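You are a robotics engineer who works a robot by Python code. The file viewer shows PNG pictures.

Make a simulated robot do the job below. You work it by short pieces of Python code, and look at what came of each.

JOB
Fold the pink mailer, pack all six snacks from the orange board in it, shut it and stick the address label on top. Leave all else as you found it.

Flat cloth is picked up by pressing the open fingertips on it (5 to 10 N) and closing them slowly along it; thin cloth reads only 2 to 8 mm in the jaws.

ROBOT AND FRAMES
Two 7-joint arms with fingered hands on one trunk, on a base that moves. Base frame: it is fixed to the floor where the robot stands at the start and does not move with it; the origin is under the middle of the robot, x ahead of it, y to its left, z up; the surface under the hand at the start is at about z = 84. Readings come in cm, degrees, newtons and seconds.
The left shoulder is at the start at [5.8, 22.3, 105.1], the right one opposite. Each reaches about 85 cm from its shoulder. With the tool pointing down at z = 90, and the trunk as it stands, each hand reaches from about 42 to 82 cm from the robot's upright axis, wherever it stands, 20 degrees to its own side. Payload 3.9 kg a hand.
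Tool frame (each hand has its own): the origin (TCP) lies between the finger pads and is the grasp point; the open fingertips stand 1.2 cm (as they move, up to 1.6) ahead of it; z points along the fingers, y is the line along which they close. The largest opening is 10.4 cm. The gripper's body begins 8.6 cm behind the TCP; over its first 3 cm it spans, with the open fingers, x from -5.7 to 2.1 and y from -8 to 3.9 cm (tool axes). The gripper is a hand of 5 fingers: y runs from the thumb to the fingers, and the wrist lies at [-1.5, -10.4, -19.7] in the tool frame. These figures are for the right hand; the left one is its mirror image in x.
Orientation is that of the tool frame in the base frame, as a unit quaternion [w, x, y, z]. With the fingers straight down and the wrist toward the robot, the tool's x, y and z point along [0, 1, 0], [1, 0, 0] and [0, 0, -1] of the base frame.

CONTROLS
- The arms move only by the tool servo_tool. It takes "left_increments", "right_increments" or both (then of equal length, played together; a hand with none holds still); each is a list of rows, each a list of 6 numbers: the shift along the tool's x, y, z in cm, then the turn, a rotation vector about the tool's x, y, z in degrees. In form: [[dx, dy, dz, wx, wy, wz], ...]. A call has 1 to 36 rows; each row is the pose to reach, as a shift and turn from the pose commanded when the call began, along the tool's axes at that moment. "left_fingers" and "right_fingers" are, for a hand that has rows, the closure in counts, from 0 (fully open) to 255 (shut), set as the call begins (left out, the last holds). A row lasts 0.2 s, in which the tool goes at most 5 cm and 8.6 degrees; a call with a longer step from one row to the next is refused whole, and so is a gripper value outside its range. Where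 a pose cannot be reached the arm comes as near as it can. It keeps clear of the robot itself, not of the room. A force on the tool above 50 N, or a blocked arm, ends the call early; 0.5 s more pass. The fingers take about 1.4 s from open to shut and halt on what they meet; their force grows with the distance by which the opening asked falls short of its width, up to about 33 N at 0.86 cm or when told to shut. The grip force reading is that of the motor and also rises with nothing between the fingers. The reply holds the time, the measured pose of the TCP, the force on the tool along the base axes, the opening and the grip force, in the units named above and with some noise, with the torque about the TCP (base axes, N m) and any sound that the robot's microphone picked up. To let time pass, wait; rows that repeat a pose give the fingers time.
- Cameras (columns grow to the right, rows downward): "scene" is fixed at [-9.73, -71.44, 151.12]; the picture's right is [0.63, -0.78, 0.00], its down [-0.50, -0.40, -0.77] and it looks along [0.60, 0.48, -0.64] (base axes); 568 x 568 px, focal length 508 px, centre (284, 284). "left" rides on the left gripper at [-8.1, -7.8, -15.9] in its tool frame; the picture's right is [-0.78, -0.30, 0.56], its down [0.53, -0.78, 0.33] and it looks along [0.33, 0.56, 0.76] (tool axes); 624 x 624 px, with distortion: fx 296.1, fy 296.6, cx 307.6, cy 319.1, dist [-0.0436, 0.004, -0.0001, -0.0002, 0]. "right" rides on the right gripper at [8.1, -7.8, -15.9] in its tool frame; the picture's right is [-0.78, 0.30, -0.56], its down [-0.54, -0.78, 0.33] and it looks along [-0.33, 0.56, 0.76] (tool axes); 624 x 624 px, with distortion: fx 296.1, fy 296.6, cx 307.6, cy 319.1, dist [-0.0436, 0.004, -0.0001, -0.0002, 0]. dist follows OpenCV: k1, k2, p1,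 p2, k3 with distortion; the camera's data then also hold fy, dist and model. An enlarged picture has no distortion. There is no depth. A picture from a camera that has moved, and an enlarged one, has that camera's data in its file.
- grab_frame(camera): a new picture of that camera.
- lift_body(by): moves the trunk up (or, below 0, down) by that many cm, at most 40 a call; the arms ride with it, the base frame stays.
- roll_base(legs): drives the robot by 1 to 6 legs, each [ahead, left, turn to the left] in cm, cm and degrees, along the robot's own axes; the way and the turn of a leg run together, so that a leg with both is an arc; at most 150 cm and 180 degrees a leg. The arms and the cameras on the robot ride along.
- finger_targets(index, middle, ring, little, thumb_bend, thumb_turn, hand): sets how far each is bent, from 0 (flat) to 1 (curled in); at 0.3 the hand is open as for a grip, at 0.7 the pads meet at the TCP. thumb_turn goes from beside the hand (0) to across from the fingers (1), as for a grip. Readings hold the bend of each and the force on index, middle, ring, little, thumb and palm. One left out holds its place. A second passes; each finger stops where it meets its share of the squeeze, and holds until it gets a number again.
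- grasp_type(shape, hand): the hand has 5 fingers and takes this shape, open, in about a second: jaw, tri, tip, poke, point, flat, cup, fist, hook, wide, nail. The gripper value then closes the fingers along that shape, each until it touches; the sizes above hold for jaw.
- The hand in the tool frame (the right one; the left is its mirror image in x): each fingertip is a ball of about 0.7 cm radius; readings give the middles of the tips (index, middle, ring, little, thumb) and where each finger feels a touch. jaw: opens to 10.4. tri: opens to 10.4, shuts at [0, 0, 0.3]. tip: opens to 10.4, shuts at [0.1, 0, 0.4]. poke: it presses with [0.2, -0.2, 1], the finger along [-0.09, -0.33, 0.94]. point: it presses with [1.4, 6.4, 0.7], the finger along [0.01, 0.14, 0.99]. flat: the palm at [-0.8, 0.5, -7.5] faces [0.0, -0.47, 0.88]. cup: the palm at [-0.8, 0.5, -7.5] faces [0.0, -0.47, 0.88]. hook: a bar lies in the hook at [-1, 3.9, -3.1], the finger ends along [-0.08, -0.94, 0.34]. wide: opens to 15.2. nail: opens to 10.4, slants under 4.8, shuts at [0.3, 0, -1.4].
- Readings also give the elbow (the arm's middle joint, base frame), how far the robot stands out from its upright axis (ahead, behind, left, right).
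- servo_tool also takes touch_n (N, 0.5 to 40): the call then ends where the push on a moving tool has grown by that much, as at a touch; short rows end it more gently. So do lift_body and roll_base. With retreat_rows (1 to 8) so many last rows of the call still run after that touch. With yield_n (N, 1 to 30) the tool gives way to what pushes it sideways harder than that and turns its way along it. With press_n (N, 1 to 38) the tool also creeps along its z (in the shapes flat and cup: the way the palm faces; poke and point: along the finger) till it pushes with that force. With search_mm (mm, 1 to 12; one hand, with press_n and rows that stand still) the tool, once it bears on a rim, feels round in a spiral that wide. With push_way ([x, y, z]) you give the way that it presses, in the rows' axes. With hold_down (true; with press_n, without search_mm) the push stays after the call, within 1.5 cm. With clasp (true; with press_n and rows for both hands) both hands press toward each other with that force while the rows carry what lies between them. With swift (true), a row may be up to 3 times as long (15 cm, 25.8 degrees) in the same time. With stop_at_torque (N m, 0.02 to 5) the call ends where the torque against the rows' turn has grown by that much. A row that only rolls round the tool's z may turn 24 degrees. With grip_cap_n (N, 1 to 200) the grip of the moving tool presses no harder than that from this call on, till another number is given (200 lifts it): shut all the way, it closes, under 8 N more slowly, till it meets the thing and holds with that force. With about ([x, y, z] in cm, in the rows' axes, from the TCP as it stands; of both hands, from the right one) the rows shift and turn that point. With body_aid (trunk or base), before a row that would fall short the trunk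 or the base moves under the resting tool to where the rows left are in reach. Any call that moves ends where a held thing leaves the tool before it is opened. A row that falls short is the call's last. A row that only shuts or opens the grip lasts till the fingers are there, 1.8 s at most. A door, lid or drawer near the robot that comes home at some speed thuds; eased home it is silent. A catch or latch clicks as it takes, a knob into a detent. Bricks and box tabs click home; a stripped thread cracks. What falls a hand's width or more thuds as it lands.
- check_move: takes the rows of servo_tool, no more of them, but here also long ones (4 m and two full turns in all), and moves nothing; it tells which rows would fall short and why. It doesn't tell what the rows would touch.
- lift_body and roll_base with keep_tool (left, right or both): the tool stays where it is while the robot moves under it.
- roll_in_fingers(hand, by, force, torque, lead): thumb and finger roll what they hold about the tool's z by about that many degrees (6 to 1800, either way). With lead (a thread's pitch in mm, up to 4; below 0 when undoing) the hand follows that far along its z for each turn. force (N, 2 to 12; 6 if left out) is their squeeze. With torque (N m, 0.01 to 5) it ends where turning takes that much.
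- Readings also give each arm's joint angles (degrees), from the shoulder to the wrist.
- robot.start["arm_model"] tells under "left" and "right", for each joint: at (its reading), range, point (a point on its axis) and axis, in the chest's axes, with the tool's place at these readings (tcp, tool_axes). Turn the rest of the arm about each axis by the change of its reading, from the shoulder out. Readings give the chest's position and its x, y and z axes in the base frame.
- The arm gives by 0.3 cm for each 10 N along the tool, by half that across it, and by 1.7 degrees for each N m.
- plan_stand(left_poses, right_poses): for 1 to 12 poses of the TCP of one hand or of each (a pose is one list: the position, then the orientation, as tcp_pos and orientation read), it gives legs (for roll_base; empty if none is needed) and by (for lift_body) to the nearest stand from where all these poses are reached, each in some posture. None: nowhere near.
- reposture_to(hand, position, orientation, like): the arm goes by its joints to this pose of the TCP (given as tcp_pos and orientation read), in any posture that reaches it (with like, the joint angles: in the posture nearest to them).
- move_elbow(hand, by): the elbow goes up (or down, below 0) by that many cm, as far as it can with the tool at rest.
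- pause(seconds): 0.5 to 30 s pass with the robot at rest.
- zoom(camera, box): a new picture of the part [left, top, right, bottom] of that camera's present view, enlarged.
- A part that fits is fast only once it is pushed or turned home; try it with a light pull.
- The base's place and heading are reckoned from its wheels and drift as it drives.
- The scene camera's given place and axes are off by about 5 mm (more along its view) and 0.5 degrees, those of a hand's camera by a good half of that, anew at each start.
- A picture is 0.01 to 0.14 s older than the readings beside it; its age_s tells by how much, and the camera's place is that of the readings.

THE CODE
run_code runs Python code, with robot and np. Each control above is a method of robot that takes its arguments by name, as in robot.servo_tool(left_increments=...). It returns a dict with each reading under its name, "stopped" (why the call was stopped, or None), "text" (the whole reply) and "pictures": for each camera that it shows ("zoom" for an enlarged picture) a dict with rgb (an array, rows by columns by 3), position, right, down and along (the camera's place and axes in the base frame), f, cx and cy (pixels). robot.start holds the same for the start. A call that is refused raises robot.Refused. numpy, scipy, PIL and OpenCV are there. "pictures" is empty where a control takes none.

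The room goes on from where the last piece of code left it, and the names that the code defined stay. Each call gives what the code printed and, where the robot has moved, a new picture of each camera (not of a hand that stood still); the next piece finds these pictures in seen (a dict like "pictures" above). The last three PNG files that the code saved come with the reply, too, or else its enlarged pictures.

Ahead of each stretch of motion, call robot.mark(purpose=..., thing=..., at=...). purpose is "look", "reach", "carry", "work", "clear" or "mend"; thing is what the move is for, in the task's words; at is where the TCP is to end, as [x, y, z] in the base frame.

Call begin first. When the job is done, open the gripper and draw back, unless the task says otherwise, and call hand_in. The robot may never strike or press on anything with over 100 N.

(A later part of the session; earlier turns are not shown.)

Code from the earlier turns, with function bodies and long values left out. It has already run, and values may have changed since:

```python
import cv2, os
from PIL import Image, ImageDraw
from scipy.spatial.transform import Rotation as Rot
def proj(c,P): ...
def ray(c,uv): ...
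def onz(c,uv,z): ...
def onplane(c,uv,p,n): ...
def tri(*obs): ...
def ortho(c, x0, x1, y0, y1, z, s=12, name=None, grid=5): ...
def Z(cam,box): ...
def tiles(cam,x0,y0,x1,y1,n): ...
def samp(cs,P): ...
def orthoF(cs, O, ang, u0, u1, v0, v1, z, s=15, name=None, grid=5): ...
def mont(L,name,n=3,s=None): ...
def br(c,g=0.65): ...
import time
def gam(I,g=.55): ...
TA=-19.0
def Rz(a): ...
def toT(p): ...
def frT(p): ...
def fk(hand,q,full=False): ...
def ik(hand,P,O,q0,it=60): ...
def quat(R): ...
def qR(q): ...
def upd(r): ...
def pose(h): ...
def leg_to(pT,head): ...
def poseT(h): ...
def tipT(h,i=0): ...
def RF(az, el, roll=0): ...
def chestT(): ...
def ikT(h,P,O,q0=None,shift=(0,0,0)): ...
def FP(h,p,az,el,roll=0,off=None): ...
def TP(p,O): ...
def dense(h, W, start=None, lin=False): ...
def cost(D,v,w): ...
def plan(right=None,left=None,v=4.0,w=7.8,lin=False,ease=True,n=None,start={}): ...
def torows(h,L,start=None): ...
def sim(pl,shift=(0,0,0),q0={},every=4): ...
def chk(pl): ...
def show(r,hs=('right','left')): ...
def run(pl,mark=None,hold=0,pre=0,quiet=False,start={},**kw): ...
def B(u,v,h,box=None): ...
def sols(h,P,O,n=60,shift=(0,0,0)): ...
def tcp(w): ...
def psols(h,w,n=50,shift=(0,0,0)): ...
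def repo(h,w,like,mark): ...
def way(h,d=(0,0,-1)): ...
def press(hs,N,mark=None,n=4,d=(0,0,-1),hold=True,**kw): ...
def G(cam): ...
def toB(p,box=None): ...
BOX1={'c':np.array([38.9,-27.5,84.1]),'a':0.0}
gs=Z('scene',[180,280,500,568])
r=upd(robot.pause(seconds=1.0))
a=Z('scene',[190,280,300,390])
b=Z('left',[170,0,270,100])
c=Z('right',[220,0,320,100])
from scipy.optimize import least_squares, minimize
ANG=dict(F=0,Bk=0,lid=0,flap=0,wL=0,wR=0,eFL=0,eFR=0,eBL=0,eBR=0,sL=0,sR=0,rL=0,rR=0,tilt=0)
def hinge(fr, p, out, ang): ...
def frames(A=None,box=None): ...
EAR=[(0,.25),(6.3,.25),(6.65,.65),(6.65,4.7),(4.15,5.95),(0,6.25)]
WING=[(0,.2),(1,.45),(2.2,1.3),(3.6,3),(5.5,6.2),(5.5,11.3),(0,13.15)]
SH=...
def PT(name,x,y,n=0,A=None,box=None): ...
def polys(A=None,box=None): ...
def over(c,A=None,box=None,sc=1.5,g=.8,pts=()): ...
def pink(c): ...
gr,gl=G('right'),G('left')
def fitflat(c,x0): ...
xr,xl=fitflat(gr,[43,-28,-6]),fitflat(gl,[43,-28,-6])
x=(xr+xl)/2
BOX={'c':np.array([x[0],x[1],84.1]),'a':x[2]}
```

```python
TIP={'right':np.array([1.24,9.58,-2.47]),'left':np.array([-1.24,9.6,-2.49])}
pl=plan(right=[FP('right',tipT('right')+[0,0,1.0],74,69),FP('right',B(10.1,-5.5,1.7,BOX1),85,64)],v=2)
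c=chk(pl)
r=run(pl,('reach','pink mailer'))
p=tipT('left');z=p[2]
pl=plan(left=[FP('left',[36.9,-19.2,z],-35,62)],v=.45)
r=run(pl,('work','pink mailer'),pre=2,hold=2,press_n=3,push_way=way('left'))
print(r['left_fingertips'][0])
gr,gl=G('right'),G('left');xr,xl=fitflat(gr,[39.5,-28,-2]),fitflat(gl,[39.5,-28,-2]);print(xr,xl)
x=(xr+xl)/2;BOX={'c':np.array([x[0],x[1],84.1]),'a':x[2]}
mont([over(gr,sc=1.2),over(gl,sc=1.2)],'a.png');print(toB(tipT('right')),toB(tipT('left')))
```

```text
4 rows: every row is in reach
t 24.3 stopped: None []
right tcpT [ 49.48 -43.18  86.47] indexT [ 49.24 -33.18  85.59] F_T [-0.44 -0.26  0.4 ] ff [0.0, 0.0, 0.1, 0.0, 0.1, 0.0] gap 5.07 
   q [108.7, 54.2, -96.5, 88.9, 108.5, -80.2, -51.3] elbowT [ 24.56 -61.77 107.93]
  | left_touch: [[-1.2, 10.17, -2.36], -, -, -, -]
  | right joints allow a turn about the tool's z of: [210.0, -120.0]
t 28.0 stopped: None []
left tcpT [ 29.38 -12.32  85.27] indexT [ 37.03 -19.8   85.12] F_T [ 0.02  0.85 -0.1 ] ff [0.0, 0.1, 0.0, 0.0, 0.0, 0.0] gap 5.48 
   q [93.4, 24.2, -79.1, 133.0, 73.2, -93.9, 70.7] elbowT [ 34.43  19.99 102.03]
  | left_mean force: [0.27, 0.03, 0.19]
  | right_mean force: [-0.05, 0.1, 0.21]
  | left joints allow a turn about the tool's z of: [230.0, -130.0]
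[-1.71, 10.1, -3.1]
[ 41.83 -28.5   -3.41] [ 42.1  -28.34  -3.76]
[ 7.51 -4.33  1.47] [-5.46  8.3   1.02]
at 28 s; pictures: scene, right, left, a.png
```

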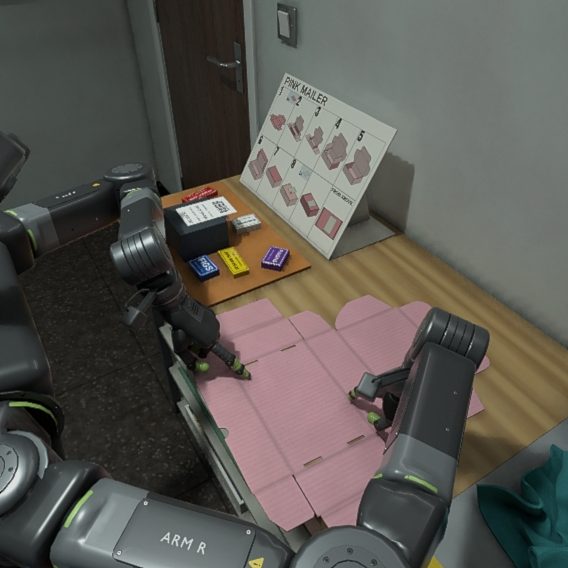

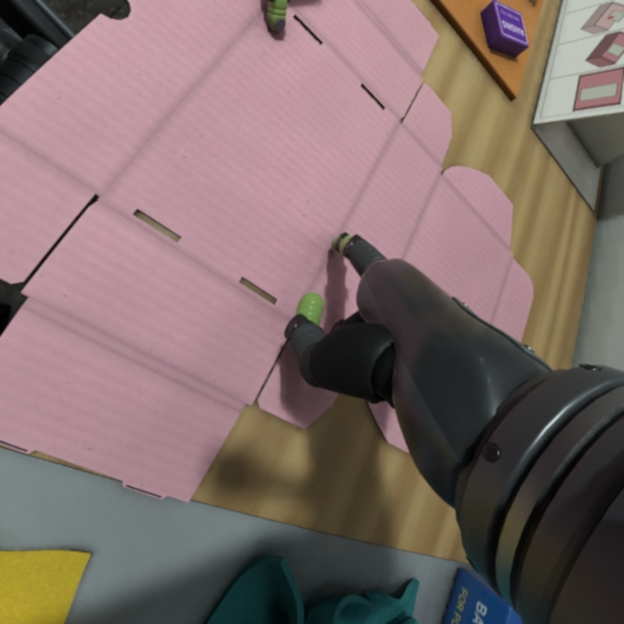

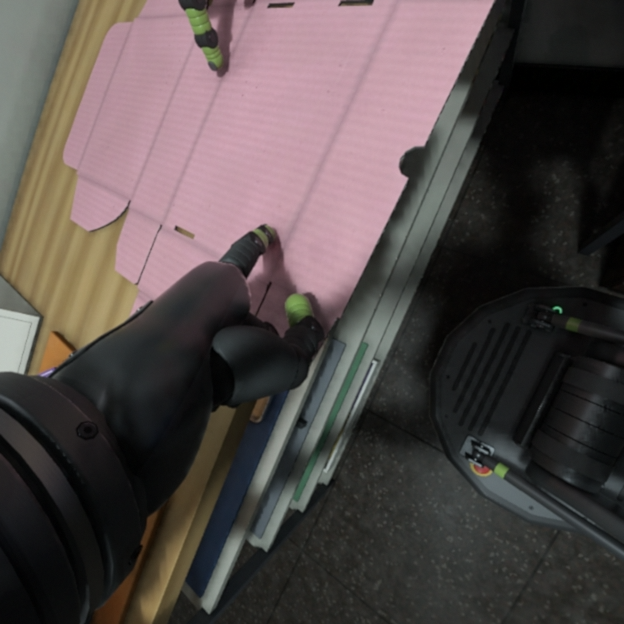

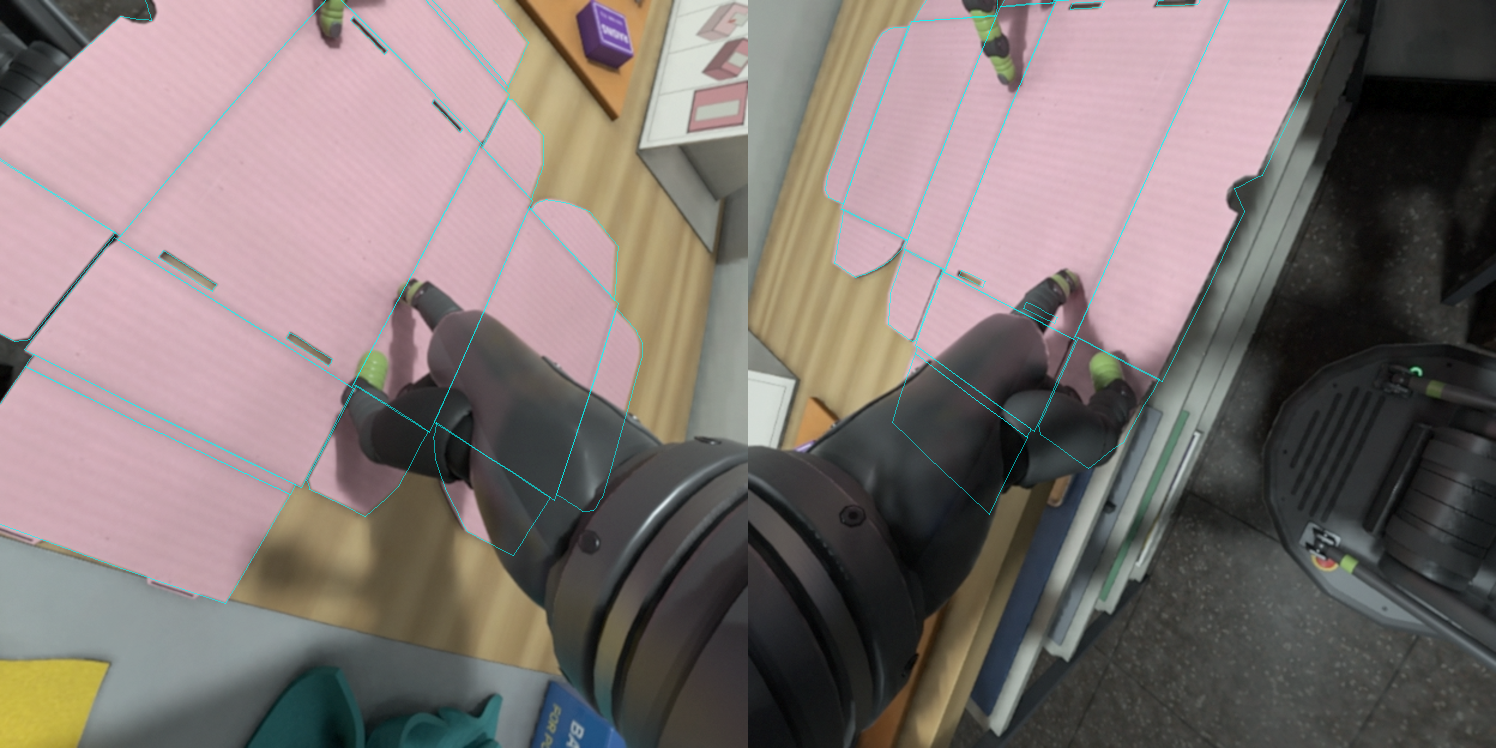

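```python
print(BOX)
plL=plan(left=[FP('left',tipT('left')+[-1,.5,3],-37,60),FP('left',B(-15,10,3.5),-50,30,-25),FP('left',B(-16.5,9.5,-1.5),-58,8,-55),FP('left',B(-14.8,8,-2.6),-60,0,-70),FP('left',B(-10.6,5,-2.2),-60,0,-75)],v=3)
qq=sim(plL);c=chk(plL);print(c['text'])
```

```text
{'c': array([ 41.97, -28.42,  84.1 ]), 'a': np.float64(-3.587187137442713)}
left 0 [ 95.  24. -77. 133.  75. -95.  70.] err 0.0 elbow [ 35.  20. 103.] wrist [ 27.  -9. 109.]
left 2 [ 83.  25. -68. 143.  66. -99.  73.] err 1.6 elbow [33. 21. 97.] wrist [ 23.  -6. 108.]
left 3 [  59.   16.  -51.  143.   55. -114.   60.] err 4.4 elbow [29. 16. 85.] wrist [ 24.  -5. 106.]
left 4 [  44.   13.  -43.  143.   49. -114.   49.] err 6.8 elbow [24. 14. 79.] wrist [ 25.  -4. 104.]
left 5 [  19.   -1.  -22.  143.   40. -114.   18.] err 8.4 elbow [11.  7. 73.] wrist [25.  0. 99.]
left 6 [  -7.  -13.   -3.  143.   48. -101.  -14.] err 8.1 elbow [-3.  1. 74.] wrist [22.  5. 90.]
left 7 [-23. -22.   3. 143.  55. -93. -31.] err 6.3 elbow [-11.  -4.  78.] wrist [17.  6. 85.]
left 8 [-31. -22.   2. 143.  59. -87. -33.] err 4.1 elbow [-14.  -4.  81.] wrist [14.  5. 84.]
left 9 [-35. -22.   1. 143.  61. -84. -32.] err 2.0 elbow [-16.  -4.  82.] wrist [13.  5. 83.]
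left 12 [-35. -22.  -0. 134.  71. -82. -24.] err 0.0 elbow [-16.  -4.  82.] wrist [13.  3. 79.]
left 15 [-27. -22.  -7. 129.  65. -76. -13.] err 0.0 elbow [-13.  -4.  80.] wrist [17. -1. 79.]
16 rows: left hand would fall short: row 3, 4, 5, 6, 7, 8, 9, 10, 11, 12, 13, 14, 15, 16 (row 3: joint 4 at its end (1 is at the shoulder); short by 1.1 cm and 3.0 degrees; another posture of the arm reaches the last pose; with body_aid the robot looks for a place from which the rows are in reach)
left hand would fall short: row 3, 4, 5, 6, 7, 8, 9, 10, 11, 12, 13, 14, 15, 16 (row 3: joint 4 at its end (1 is at the shoulder); short by 1.1 cm and 3.0 degrees; another posture of the arm reaches the last pose; with body_aid the robot looks for a place from which the rows are in reach)
left fingertips at the last pose, as now bent (base frame): [[23.2, -31.8, 82.5], [16.6, -23.4, 78.4], [17.0, -22.7, 77.0], [17.6, -22.3, 75.9], [17.3, -28.3, 81.2]]
at 28 s; pictures: scene
```

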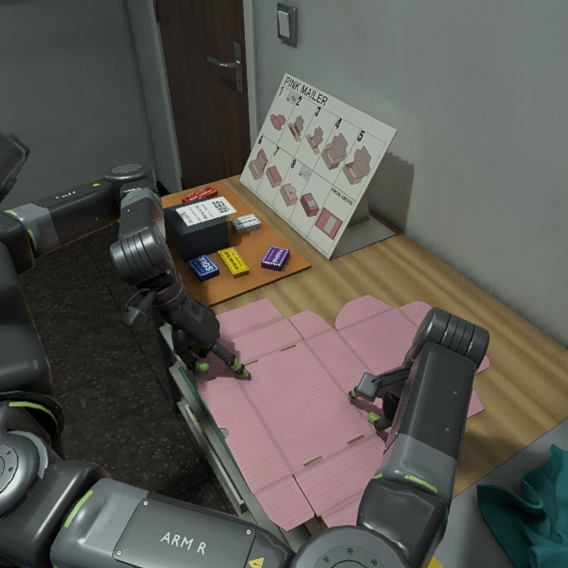

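```python
robot.mark(purpose='reach',thing='pink mailer',at=[float(v) for v in pose('left')[0]])
r=upd(robot.roll_base(legs=[leg_to([-9,-13.5],TA)],keep_tool='both'));show(r);print(r['left_fingertips'][0],r['robot x, y, heading'])
gr,gl=G('right'),G('left');xr,xl=fitflat(gr,[42,-28,-3]),fitflat(gl,[42,-28,-3]);print(xr,xl)
x=(xr+xl)/2;BOX={'c':np.array([x[0],x[1],84.1]),'a':x[2]}
plL=plan(left=[FP('left',tipT('left')+[-1,-.5,3],-37,60),FP('left',B(-15,5,3.5),-50,30,-25),FP('left',B(-16.5,5,-1.5),-55,8,-55),FP('left',B(-14.8,4.5,-2.6),-55,0,-70),FP('left',B(-10.6,3,-2.2),-55,0,-75)],
 right=[FP('right',B(10.1,-5.5,1.5),80,64)],v=3)
qq=sim(plL);c=chk(plL);print(c['text'])
```

```text
t 30.8 stopped: None []
right tcpT [ 49.44 -43.19  86.46] indexT [ 49.18 -33.19  85.54] F_T [ 0.48 -0.79 -0.7 ] ff [0.0, 0.0, 0.0, 0.1, 0.0, 0.0] gap 5.07 
   q [107.0, 43.1, -96.0, 67.3, 110.2, -82.9, -61.4] elbowT [ 21.86 -56.69 107.98]
left tcpT [ 29.46 -12.34  85.25] indexT [ 36.96 -19.9   85.02] F_T [ 0.29 -0.22  0.1 ] ff [0.1, 0.0, 0.0, 0.0, 0.0, 0.1] gap 5.41 
   q [93.0, 25.2, -78.6, 120.3, 72.7, -90.1, 57.6] elbowT [ 27.01  20.87 101.85]
[-1.85, 10.05, -2.99] [-12.82, -10.16, -18.8]
[ 41.76 -28.48  -3.49] [ 41.88 -28.15  -3.88]
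right 0 [107.  43. -96.  67. 110. -83. -62.] err 0.0 elbow [ 22. -57. 108.] wrist [ 51. -46. 109.]
right 4 [107.  43. -96.  66. 110. -83. -62.] err 0.0 elbow [ 22. -57. 108.] wrist [ 51. -47. 109.]
right 8 [106.  43. -96.  64. 110. -82. -62.] err 0.0 elbow [ 23. -57. 108.] wrist [ 51. -47. 108.]
right 12 [106.  42. -96.  62. 111. -82. -61.] err 0.0 elbow [ 23. -56. 108.] wrist [ 52. -48. 108.]
right 15 [106.  42. -96.  62. 111. -82. -61.] err 0.0 elbow [ 23. -56. 108.] wrist [ 52. -48. 108.]
left 0 [ 95.  24. -77. 120.  74. -91.  57.] err 0.0 elbow [ 28.  21. 103.] wrist [ 27.  -9. 109.]
left 4 [ 76.  29. -76. 143.  45. -83.  76.] err 0.9 elbow [24. 23. 94.] wrist [ 17.  -5. 102.]
left 5 [ 54.  26. -63. 143.  36. -85.  63.] err 2.4 elbow [19. 21. 84.] wrist [ 16.  -4. 100.]
left 6 [ 25.  17. -44. 143.  28. -82.  39.] err 2.9 elbow [ 7. 17. 75.] wrist [16. -3. 96.]
left 7 [  3.   8. -32. 143.  27. -74.  19.] err 2.2 elbow [-5. 12. 72.] wrist [14. -1. 92.]
left 8 [ -9.   5. -29. 143.  30. -66.  12.] err 0.8 elbow [-12.  11.  73.] wrist [12. -1. 89.]
left 12 [-16.   9. -28. 128.  62. -37.   2.] err 0.0 elbow [-16.  13.  75.] wrist [11. -1. 79.]
left 15 [ -8.   3. -28. 122.  63. -40.  10.] err 0.0 elbow [-11.   9.  73.] wrist [15. -4. 79.]
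16 rows: left hand would fall short: row 5, 6, 7, 8, 9, 10, 11, 12, 13 (row 5: joint 4 at its end (1 is at the shoulder); short by 0.5 cm and 1.0 degrees; another posture of the arm reaches the last pose; with body_aid the robot looks for a place from which the rows are in reach)
left hand would fall short: row 5, 6, 7, 8, 9, 10, 11, 12, 13 (row 5: joint 4 at its end (1 is at the shoulder); short by 0.5 cm and 1.0 degrees; another posture of the arm reaches the last pose; with body_aid the robot looks for a place from which the rows are in reach)
left fingertips at the last pose, as now bent (base frame): [[22.1, -33.4, 82.6], [15.0, -25.6, 78.4], [15.3, -24.9, 77.0], [15.8, -24.4, 75.9], [16.0, -30.4, 81.2]]
right fingertips at the last pose, as now bent (base frame): [[37.7, -49.3, 85.6], [35.3, -57.9, 92.1], [36.6, -58.8, 92.6], [37.7, -59.3, 92.9], [34.2, -54.4, 87.8]]
at 31 s; pictures: scene
```

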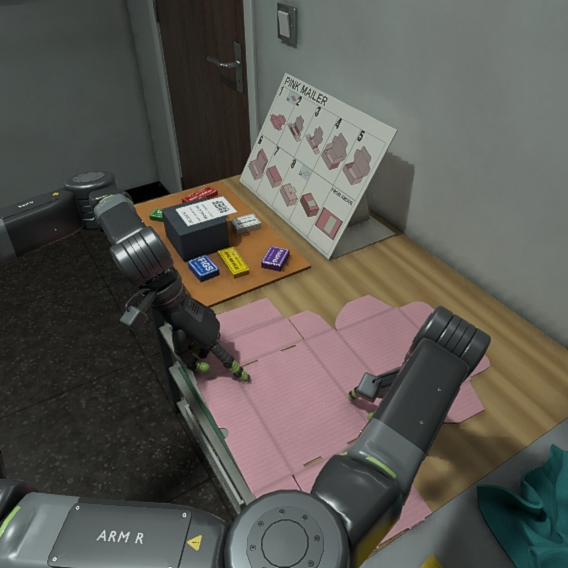

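```python
def lift_path(v,az):
    return [FP('left',tipT('left')+[-.5,-2,3],-37,60),FP('left',B(-13.5,v,4.2),az,35,-20),FP('left',B(-16,v,-.3),az-3,12,-45),FP('left',B(-14.8,v,-2.6),az-5,0,-65),FP('left',B(-10.6,v-1,-2.2),az-5,0,-72)]
for v,az in[(0,-50),(-2,-50),(-2,-40),(-4,-55)]:
    plL=plan(left=lift_path(v,az),right=[FP('right',B(10.1,-5.5,1.5),80,64)],v=3);print(v,az);c=chk(plL)
```

```text
0 -50
16 rows: every row is in reach
-2 -50
16 rows: every row is in reach
-2 -40
17 rows: every row is in reach
-4 -55
17 rows: every row is in reach
at 31 s; pictures: scene
```

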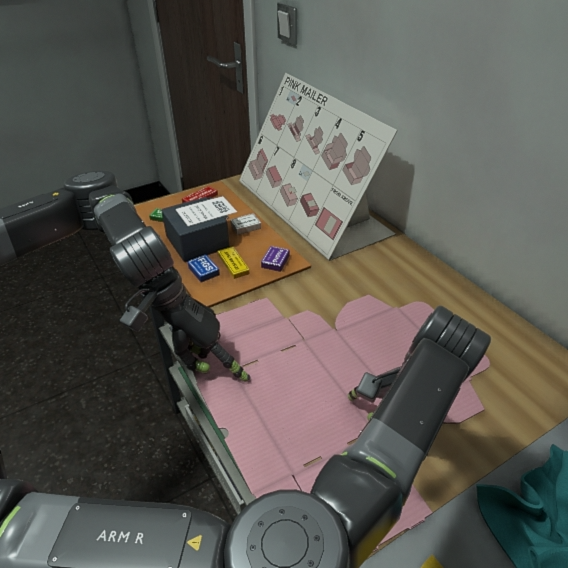

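```python
from matplotlib.path import Path as MPath
```

```text
Traceback (most recent call last):
  File "code26", line 2, in <module>
    from matplotlib.path import Path as MPath
ModuleNotFoundError: No module named 'matplotlib'
at 31 s; pictures: none, as the robot has not moved
```

```python
BODY=[('palm',(0,0,-10.5),2.3),('palm',(-3.5,0,-10.5),2.3),('wrist',(-1.5,-4,-13),3.7),('wrist',(-1.5,-7.5,-16.5),4.2),('J6',(-1.5,-10.4,-19.7),5.8),('cam',(8.6,-8.6,-17.0),2.7),('camarm',(5,-7.2,-15.8),1.2)]
HPOINT=BODY+[('tip',(1.24,9.58,-2.47),.7),('dip',(1.15,8.6,-3.8),.85),('mid',(1.1,7.85,-4.75),.8),('pip',(1.0,7.1,-5.7),.95),('prox',(.85,5.3,-7),.9),('mcp',(.7,3.6,-8.3),1.1),
 ('thumb',(1.83,3.13,-2.66),.8),('thumb',(1.8,.8,-2.3),1.05),('thumb',(1.6,-1.2,-3.8),1.1),('thumb',(1.3,-3,-5.8),1.5),('thumb',(.8,-3.5,-10),1.8)]
for x in(-1.1,-2.8,-4.6): HPOINT+=[('knuck',(x,2.9,-3.9),.95),('knuck',(x,.6,-3.0),.85),('knuck',(x,3,-8.3),1.1),('knuck',(x,3,-6),.9)]
HM={'right':HPOINT,'left':HPOINT}
def pdist(p,fr,sh):
    o,ex,ey,n=fr;d=p-o;x,y,z=d@ex,d@ey,d@n
    s=cv2.pointPolygonTest(np.array(sh,np.float32),(float(x),float(y)),True)
    return abs(z) if s>=0 else np.hypot(s,z)
def boxd(p,lo,hi):
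    q=np.maximum(np.array(lo)-p,p-np.array(hi));return np.linalg.norm(np.maximum(q,0))+min(q.max(),0)
OBS={'table':([34.5,-52.5,0],[88,46,84]),'grey':([-3,-100,78],[88,-52.3,84]),'cloth':([3,-98,84],[73,-54.5,88]),'wall':([88,-100,0],[99,99,200]),'board':([38.3,0,84],[64.5,44.5,84.7]),'disp':([42,17,84],[56,29,93]),'sign':([68,0,84],[88,40,112]),'sealer':([75,-90,84],[88,-52.5,100])}
def spheres(h,P,O,model=None):
    m=np.array([1,1,1]) if h=='right' else np.array([-1,1,1])
    return [(n,P+O@(np.array(c)*m),r) for n,c,r in (model or HM[h])]
def clear(h,L,A=None,box=None,thr=1.0,skip=(),model=None):
    res={}
    for k,(P,O) in enumerate(L):
        Ak=A[k] if isinstance(A,list) else A;F=frames(Ak,box)
        for n,c,r in spheres(h,P,O,model):
            for pn in F:
                if pn in skip or pn[0]=='t':continue
                d=pdist(c,F[pn],SH[pn])-r-.1
                if d<res.get((n,pn),(thr,))[0]:res[(n,pn)]=(round(float(d),1),k)
            for on,(lo,hi) in OBS.items():
                d=boxd(c,lo,hi)-r
                if d<res.get((n,on),(thr,))[0]:res[(n,on)]=(round(float(d),1),k)
    print(h,'clear<%g:'%thr,{a+'/'+b:v for (a,b),v in sorted(res.items(),key=lambda t:t[1][0])})
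plL=plan(left=lift_path(0,-48),right=[FP('right',B(10.1,-5.5,1.5),80,64)],v=3)
clear('left',plL['left'][1:],thr=1.5);clear('right',plL['right'],thr=1.5)
clear('right',[plL['right'][-1]]*4,[{'tilt':t,'Bk':t} for t in(45,55,60,65)],thr=2)
def overh(c,h,sc=1.5):
    I=over(c,sc=sc);D=ImageDraw.Draw(I,'RGBA')
    for n,p,r in spheres(h,*poseT(h)):
        u,v=proj(c,frT(p))*sc;R_=r*c['f']*sc/((frT(p)-c['position'])@c['along']);D.ellipse([u-R_,v-R_,u+R_,v+R_],outline=(255,255,0,200))
    return I
mont([overh(Z('scene',[100,220,290,410]),'left'),overh(Z('scene',[330,290,500,460]),'right')],'a.png')
```

```text
left clear<1.5: {'pip/F': (1.2, 14), 'dip/F': (1.3, 14), 'mid/F': (1.3, 14), 'tip/F': (1.4, 14)}
right clear<1.5: {'tip/Bk': (0.6, 0), 'tip/floor': (0.7, 0), 'tip/table': (0.8, 0)}
right clear<2: {'tip/Bk': (0.7, 3), 'tip/table': (0.9, 3), 'cam/eFR': (1.6, 3)}
at 31 s; pictures: a.png
```

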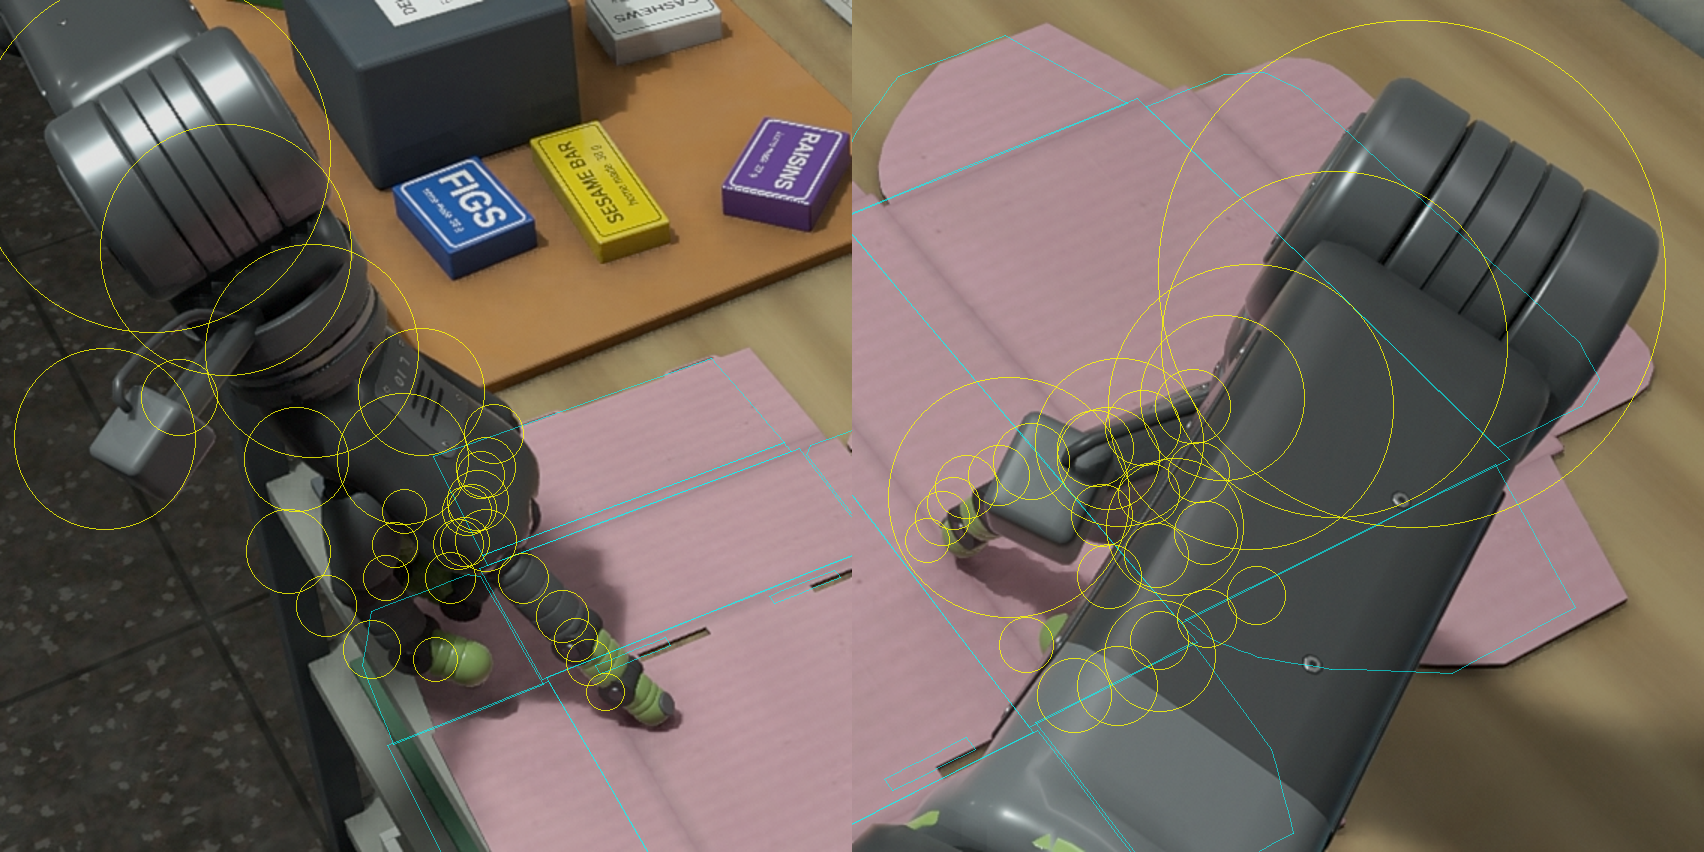

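```python
# calibrate the scene camera's turn on the flat blank
gs=Z('scene',[180,270,510,568])
def rotc(c,w):
    Rm=Rot.from_rotvec(np.radians(w)).as_matrix();d=dict(c)
    for k in('right','down','along'):d[k]=Rm@np.array(c[k])
    return d
def fitrot(c):
    m=pink(c);a=c['rgb'].astype(float)+1;wood=(a[...,2]/a[...,1]<.8)&(a[...,0]>a[...,1])&(a[...,0]>50)
    w=cv2.GaussianBlur(m.astype(np.float32)-wood,(0,0),1.0);PP=polys()
    def f(x):
        M=np.zeros(m.shape,np.uint8);cc=rotc(c,x)
        for k,p in PP.items():cv2.fillPoly(M,[np.round((proj(cc,frT(p))-.5)*16).astype(np.int32)],0 if 'slot' in k else 255,cv2.LINE_AA,4)
        return -(w*M).sum()/255
    return minimize(f,np.zeros(3),method='Nelder-Mead',options=dict(initial_simplex=np.vstack([np.zeros(3),np.eye(3)*.7]),xatol=.005,fatol=1)).x
WS=fitrot(gs);print(WS)
def ZS(box=None): return rotc(Z('scene',box) if box else G('scene'),WS)
over(rotc(gs,WS),pts=[tipT('left'),tipT('right')]).save('a.png')
c=chk(plL)
if 'every row' in c['text']:
    r=run(plL,('reach','pink mailer','left'));print(r['left_fingertips'][0])
    r=press(('right',),6,('work','pink mailer'),n=7);print(r['right_fingertips'][0])
```

```text
[0.45 0.68 0.65]
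16 rows: every row is in reach
t 34.5 stopped: None []
right tcpT [ 51.18 -44.39  86.46] indexT [ 51.77 -34.39  85.71] F_T [ 0.19 -0.25  0.7 ] ff [0.0, 0.0, 0.1, 0.0, 0.1, 0.0] gap 5.07 
   q [106.2, 41.5, -95.2, 60.9, 110.4, -83.0, -61.3] elbowT [ 22.74 -56.24 107.48]
left tcpT [ 21.92 -29.23  78.1 ] indexT [ 31.14 -28.5   81.9 ] F_T [ 0.73  0.04 -0.2 ] ff [0.0, 0.1, 0.1, 0.0, 0.1, 0.0] gap 5.05 
   q [32.0, 26.2, -78.0, 118.3, -40.6, -22.2, 139.2] elbowT [ 8.9  21.54 77.16]
  | left joints allow a turn about the tool's z of: [300.0, -140.0]
  | right joints allow a turn about the tool's z of: [210.0, -40.0]
[-1.19, 9.6, -2.53]
t 36.5 stopped: None []
right tcpT [ 51.1  -44.29  85.49] indexT [ 51.65 -34.3   84.79] F_T [-0.71 -1.62  4.8 ] ff [5.4, 0.1, 0.1, 0.0, 0.0, 0.1] gap 5.08 
   q [104.7, 42.1, -94.5, 61.2, 110.5, -81.4, -62.1] elbowT [ 22.52 -56.03 106.78]
  | left_mean force: [-0.02, 0.12, -0.06]
  | right_mean force: [-0.37, -0.53, 2.77]
  | right_touch: [[1.21, 9.8, -2.05], -, -, -, -]
  | right joints allow a turn about the tool's z of: [210.0, -40.0]
[1.16, 9.67, -2.37]
at 36 s; pictures: scene, right, left, a.png
```

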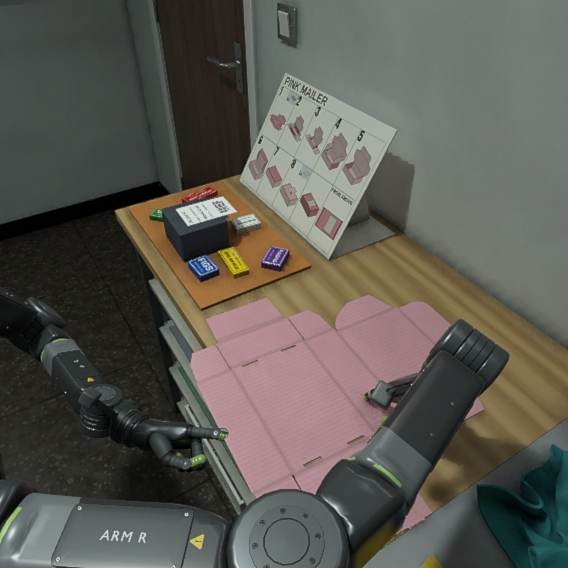

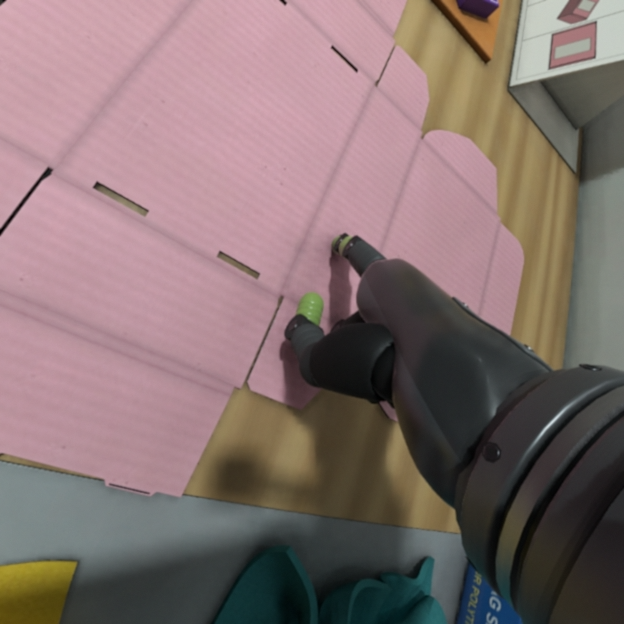

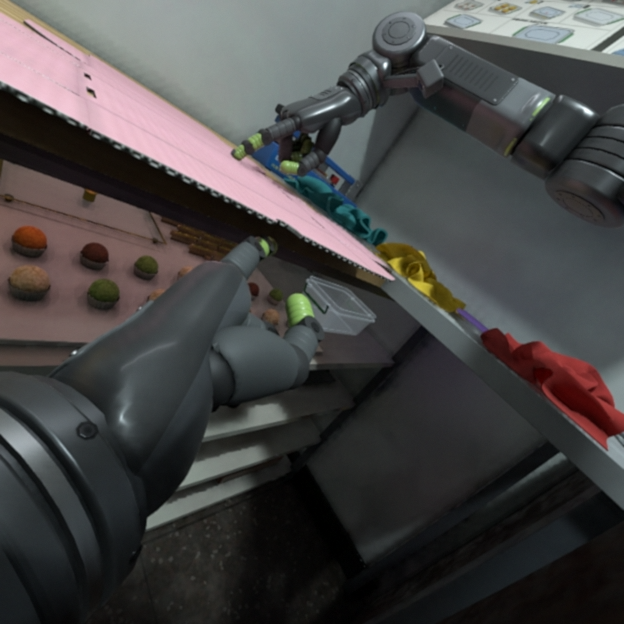

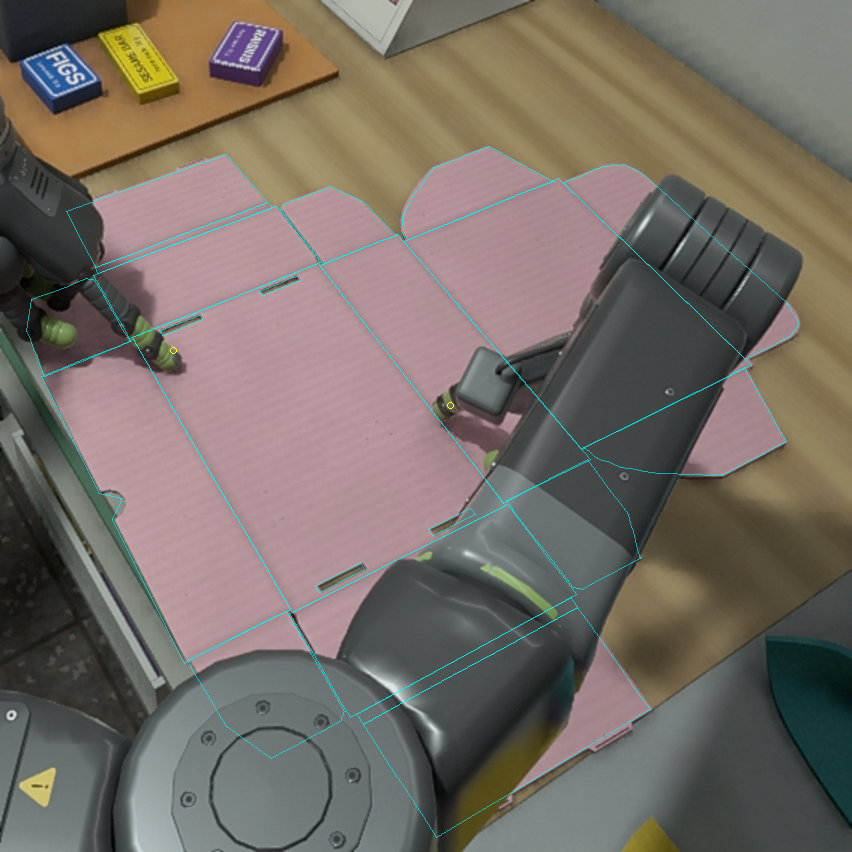

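```python
def under(phi,s=3.3,v=-1.0): return PT('F',s,-v,-0.85,{'tilt':phi,'Bk':phi})
phis=[0,10,20,30,40,50,60]
pl=plan(left=[FP('left',under(p),-53,p*.2,-72+p*.3) for p in phis],v=2.0)
c=chk(pl)
clear('left',[pl['left'][-1]],{'tilt':60,'Bk':60},thr=1.5)
if 'every row' in c['text']:
    r=run(pl,('work','pink mailer'),hold=2);show(r,('right',));print(r['left_fingertips'][0],r['right_fingertips'][0])
    A={'tilt':60,'Bk':60}
    mont([over(ZS([150,180,510,540]),A,sc=1.2),over(G('left'),A,sc=1.1),over(G('right'),A,sc=1.1)],'a.png')
```

```text
12 rows: every row is in reach
left clear<1.5: {'tip/F': (0.1, 0), 'dip/F': (0.4, 0), 'mid/F': (0.9, 0), 'pip/F': (1.2, 0)}
t 39.8 stopped: None []
left tcpT [ 30.66 -27.88  93.83] indexT [ 38.99 -29.24  97.79] F_T [-0.35  0.41  0.  ] ff [1.1, 0.0, 0.0, 0.1, 0.0, 0.1] gap 4.64 
   q [87.2, 27.7, -86.1, 127.8, 20.2, -44.5, 119.6] elbowT [26.3  22.35 98.77]
  | left_mean force: [-1.47, 0.6, -0.7]
  | left_touch: [[-1.11, 9.81, -1.63], -, -, -, -]
  | right_mean force: [0.93, -0.52, 5.83]
  | right_touch: [[1.9, 9.98, -2.26], -, -, -, -]
  | left joints allow a turn about the tool's z of: [360.0, -100.0]
t 39.8 stopped: None []
right tcpT [ 51.25 -44.23  85.29] indexT [ 51.13 -33.87  84.83] F_T [ 0.76 -0.06  3.3 ] ff [2.5, 0.0, 0.0, 0.1, 0.0, 0.0] gap 5.26 
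   q [104.7, 42.2, -94.5, 61.6, 110.2, -81.2, -61.4] elbowT [ 22.41 -56.21 107.14]
  | left_mean force: [-1.47, 0.6, -0.7]
  | left_touch: [[-1.11, 9.81, -1.63], -, -, -, -]
  | right_mean force: [0.93, -0.52, 5.83]
  | right_touch: [[1.9, 9.98, -2.26], -, -, -, -]
  | left joints allow a turn about the tool's z of: [360.0, -100.0]
[-0.71, 9.11, -1.85] [1.98, 9.81, -2.74]
at 41 s; pictures: scene, left
```

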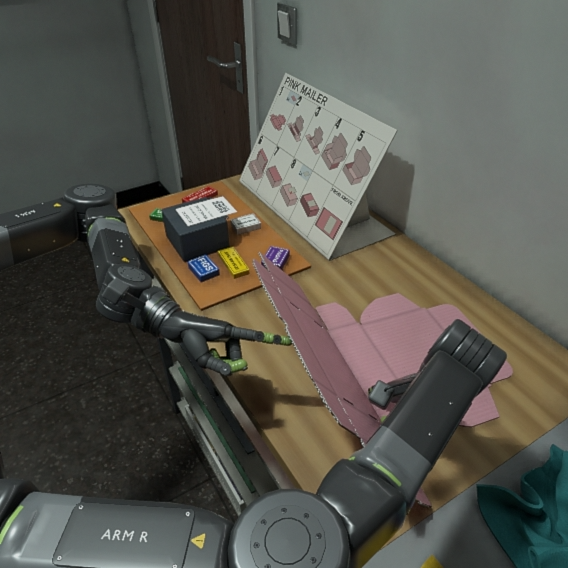

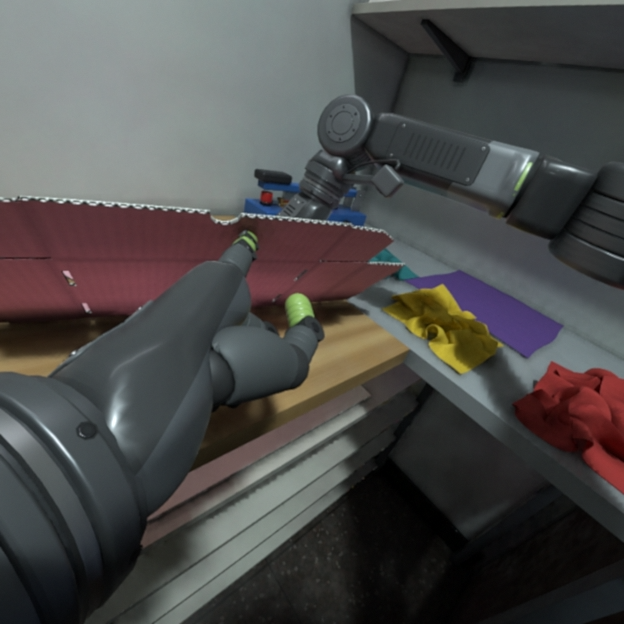

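```python
A={'tilt':60,'Bk':60}
gs=ZS([200,220,530,550]);gl=G('left');gr=G('right')
mont([over(gs,A,sc=1.4),over(gr,A,sc=1.3)],'v1.png');over(gl,A,sc=1.4).save('v2.png')
```

```text
at 41 s; pictures: v1.png, v2.png
```

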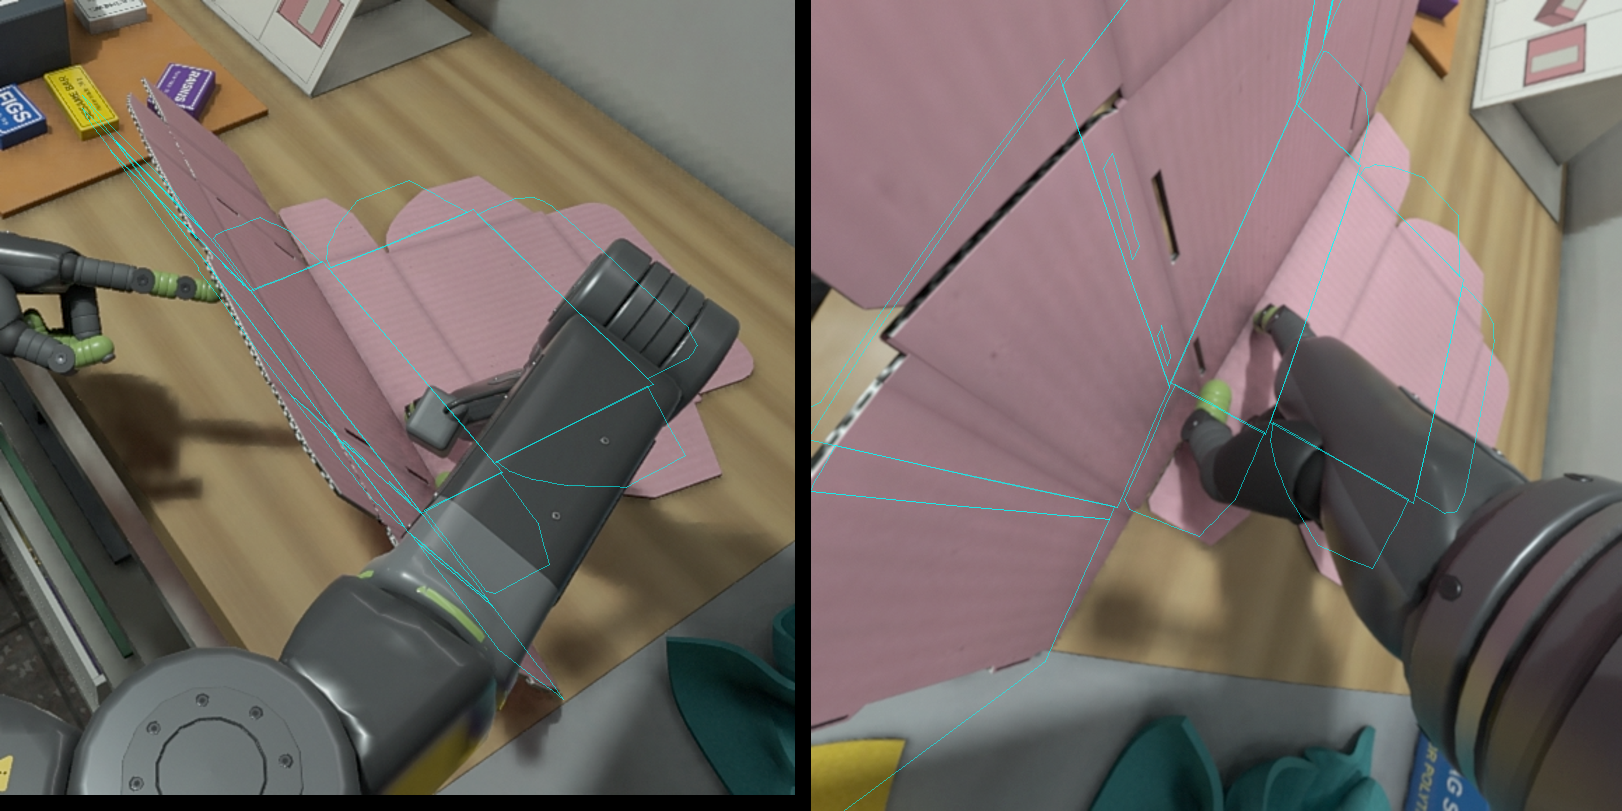

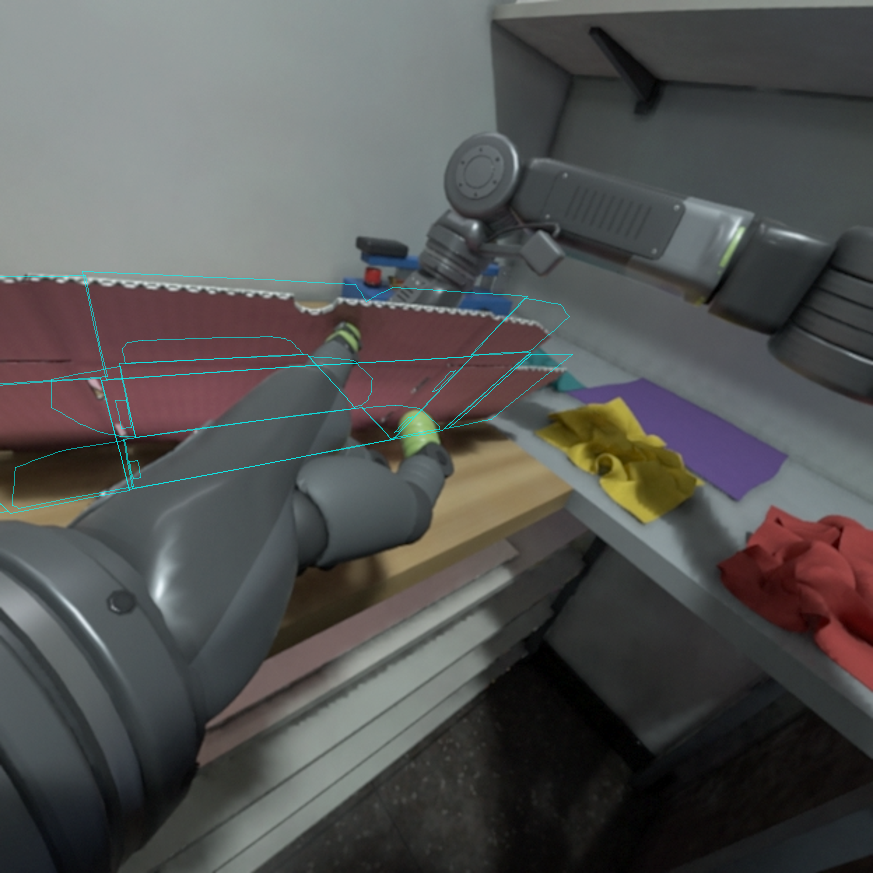

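```python
NP=[0]
def save(I):
    NP[0]+=1;I.save('p%03d.png'%NP[0])
def msave(L,n=3):
    NP[0]+=1;mont(L,'p%03d.png'%NP[0],n)
def wmap(c):
    m=pink(c);a=c['rgb'].astype(float)+1;wood=(a[...,2]/a[...,1]<.8)&(a[...,0]>a[...,1])&(a[...,0]>50)
    w=np.where(m,1.,np.where(wood,-1.,-.25)).astype(np.float32)
    return cv2.GaussianBlur(w,(0,0),1.0)
def mask(c,PP):
    M=np.zeros(c['rgb'].shape[:2],np.uint8);o=np.array(c['position']);al=np.array(c['along']);K=np.array([c['right'],c['down']])
    for k,p in PP.items():
        if 'slot' in k:continue
        p=frT(p);p=(p[:,None,:]+(np.roll(p,-1,0)-p)[:,None,:]*np.array([0,.25,.5,.75])[None,:,None]).reshape(-1,3)
        d=p-o;z=d@al;ok=(z>1)&(np.linalg.norm(d@K.T,axis=1)<2.4*z)
        if ok.sum()<3:continue
        cv2.fillPoly(M,[np.round((proj(c,p[ok])-.5)*16).astype(np.int32)],255,cv2.LINE_AA,4)
    return M
def fit(cs,A,free,box=None,rounds=2,step=6):
    b=box or BOX;ws=[wmap(c) for c in cs];A=dict(ANG,**A)
    wt=[(np.linalg.norm(frT(b['c'])-c['position'])/c['f'])/.06 for c in cs]
    def un(x):
        A2=dict(A);c=b['c'].copy();a=b['a']
        for k,v in zip(free,x):
            if k in'xyz' and len(k)==1:c['xyz'.index(k)]+=v*.15
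            elif k=='a':a+=v*.5
            else:A2[k]+=v
        return A2,{'c':c,'a':a}
    def f(x):
        PP=polys(*un(x));return -sum(k*float((w*mask(c,PP)).sum()) for c,w,k in zip(cs,ws,wt))/255
    x=np.zeros(len(free))
    for i in range(rounds):
        x=minimize(f,x,method='Nelder-Mead',options=dict(initial_simplex=x+np.vstack([np.zeros(len(x)),np.eye(len(x))*step/(1+i)]),xatol=.15,fatol=3,maxfev=120*len(x))).x
    A2,b2=un(x);print({k:round(A2[k],1) for k in free if k in A2},b2['c'],round(b2['a'],1));return A2,b2
t0=time.time()
A,b=fit([gs,gl,gr],{'tilt':55,'Bk':55,'F':3},['x','y','z','a','tilt','Bk','F','lid'],{'c':np.array([44,-28.5,84.1]),'a':-13.})
print(time.time()-t0)
msave([over(gs,A,b,sc=1.4),over(gr,A,b,sc=1.3)]);save(over(gl,A,b,sc=1.2));print(toB(tipT('right'),b),toB(tipT('left'),b))
```

```text
{'tilt': np.float64(54.7), 'Bk': np.float64(53.1), 'F': np.float64(-4.4), 'lid': np.float64(1.0)} [ 45.38 -27.3   84.17] -11.7
11.652441263198853
[ 6.97 -5.27  0.67] [-5.86 -3.2  13.62]
at 41 s; pictures: p001.png, p002.png
```

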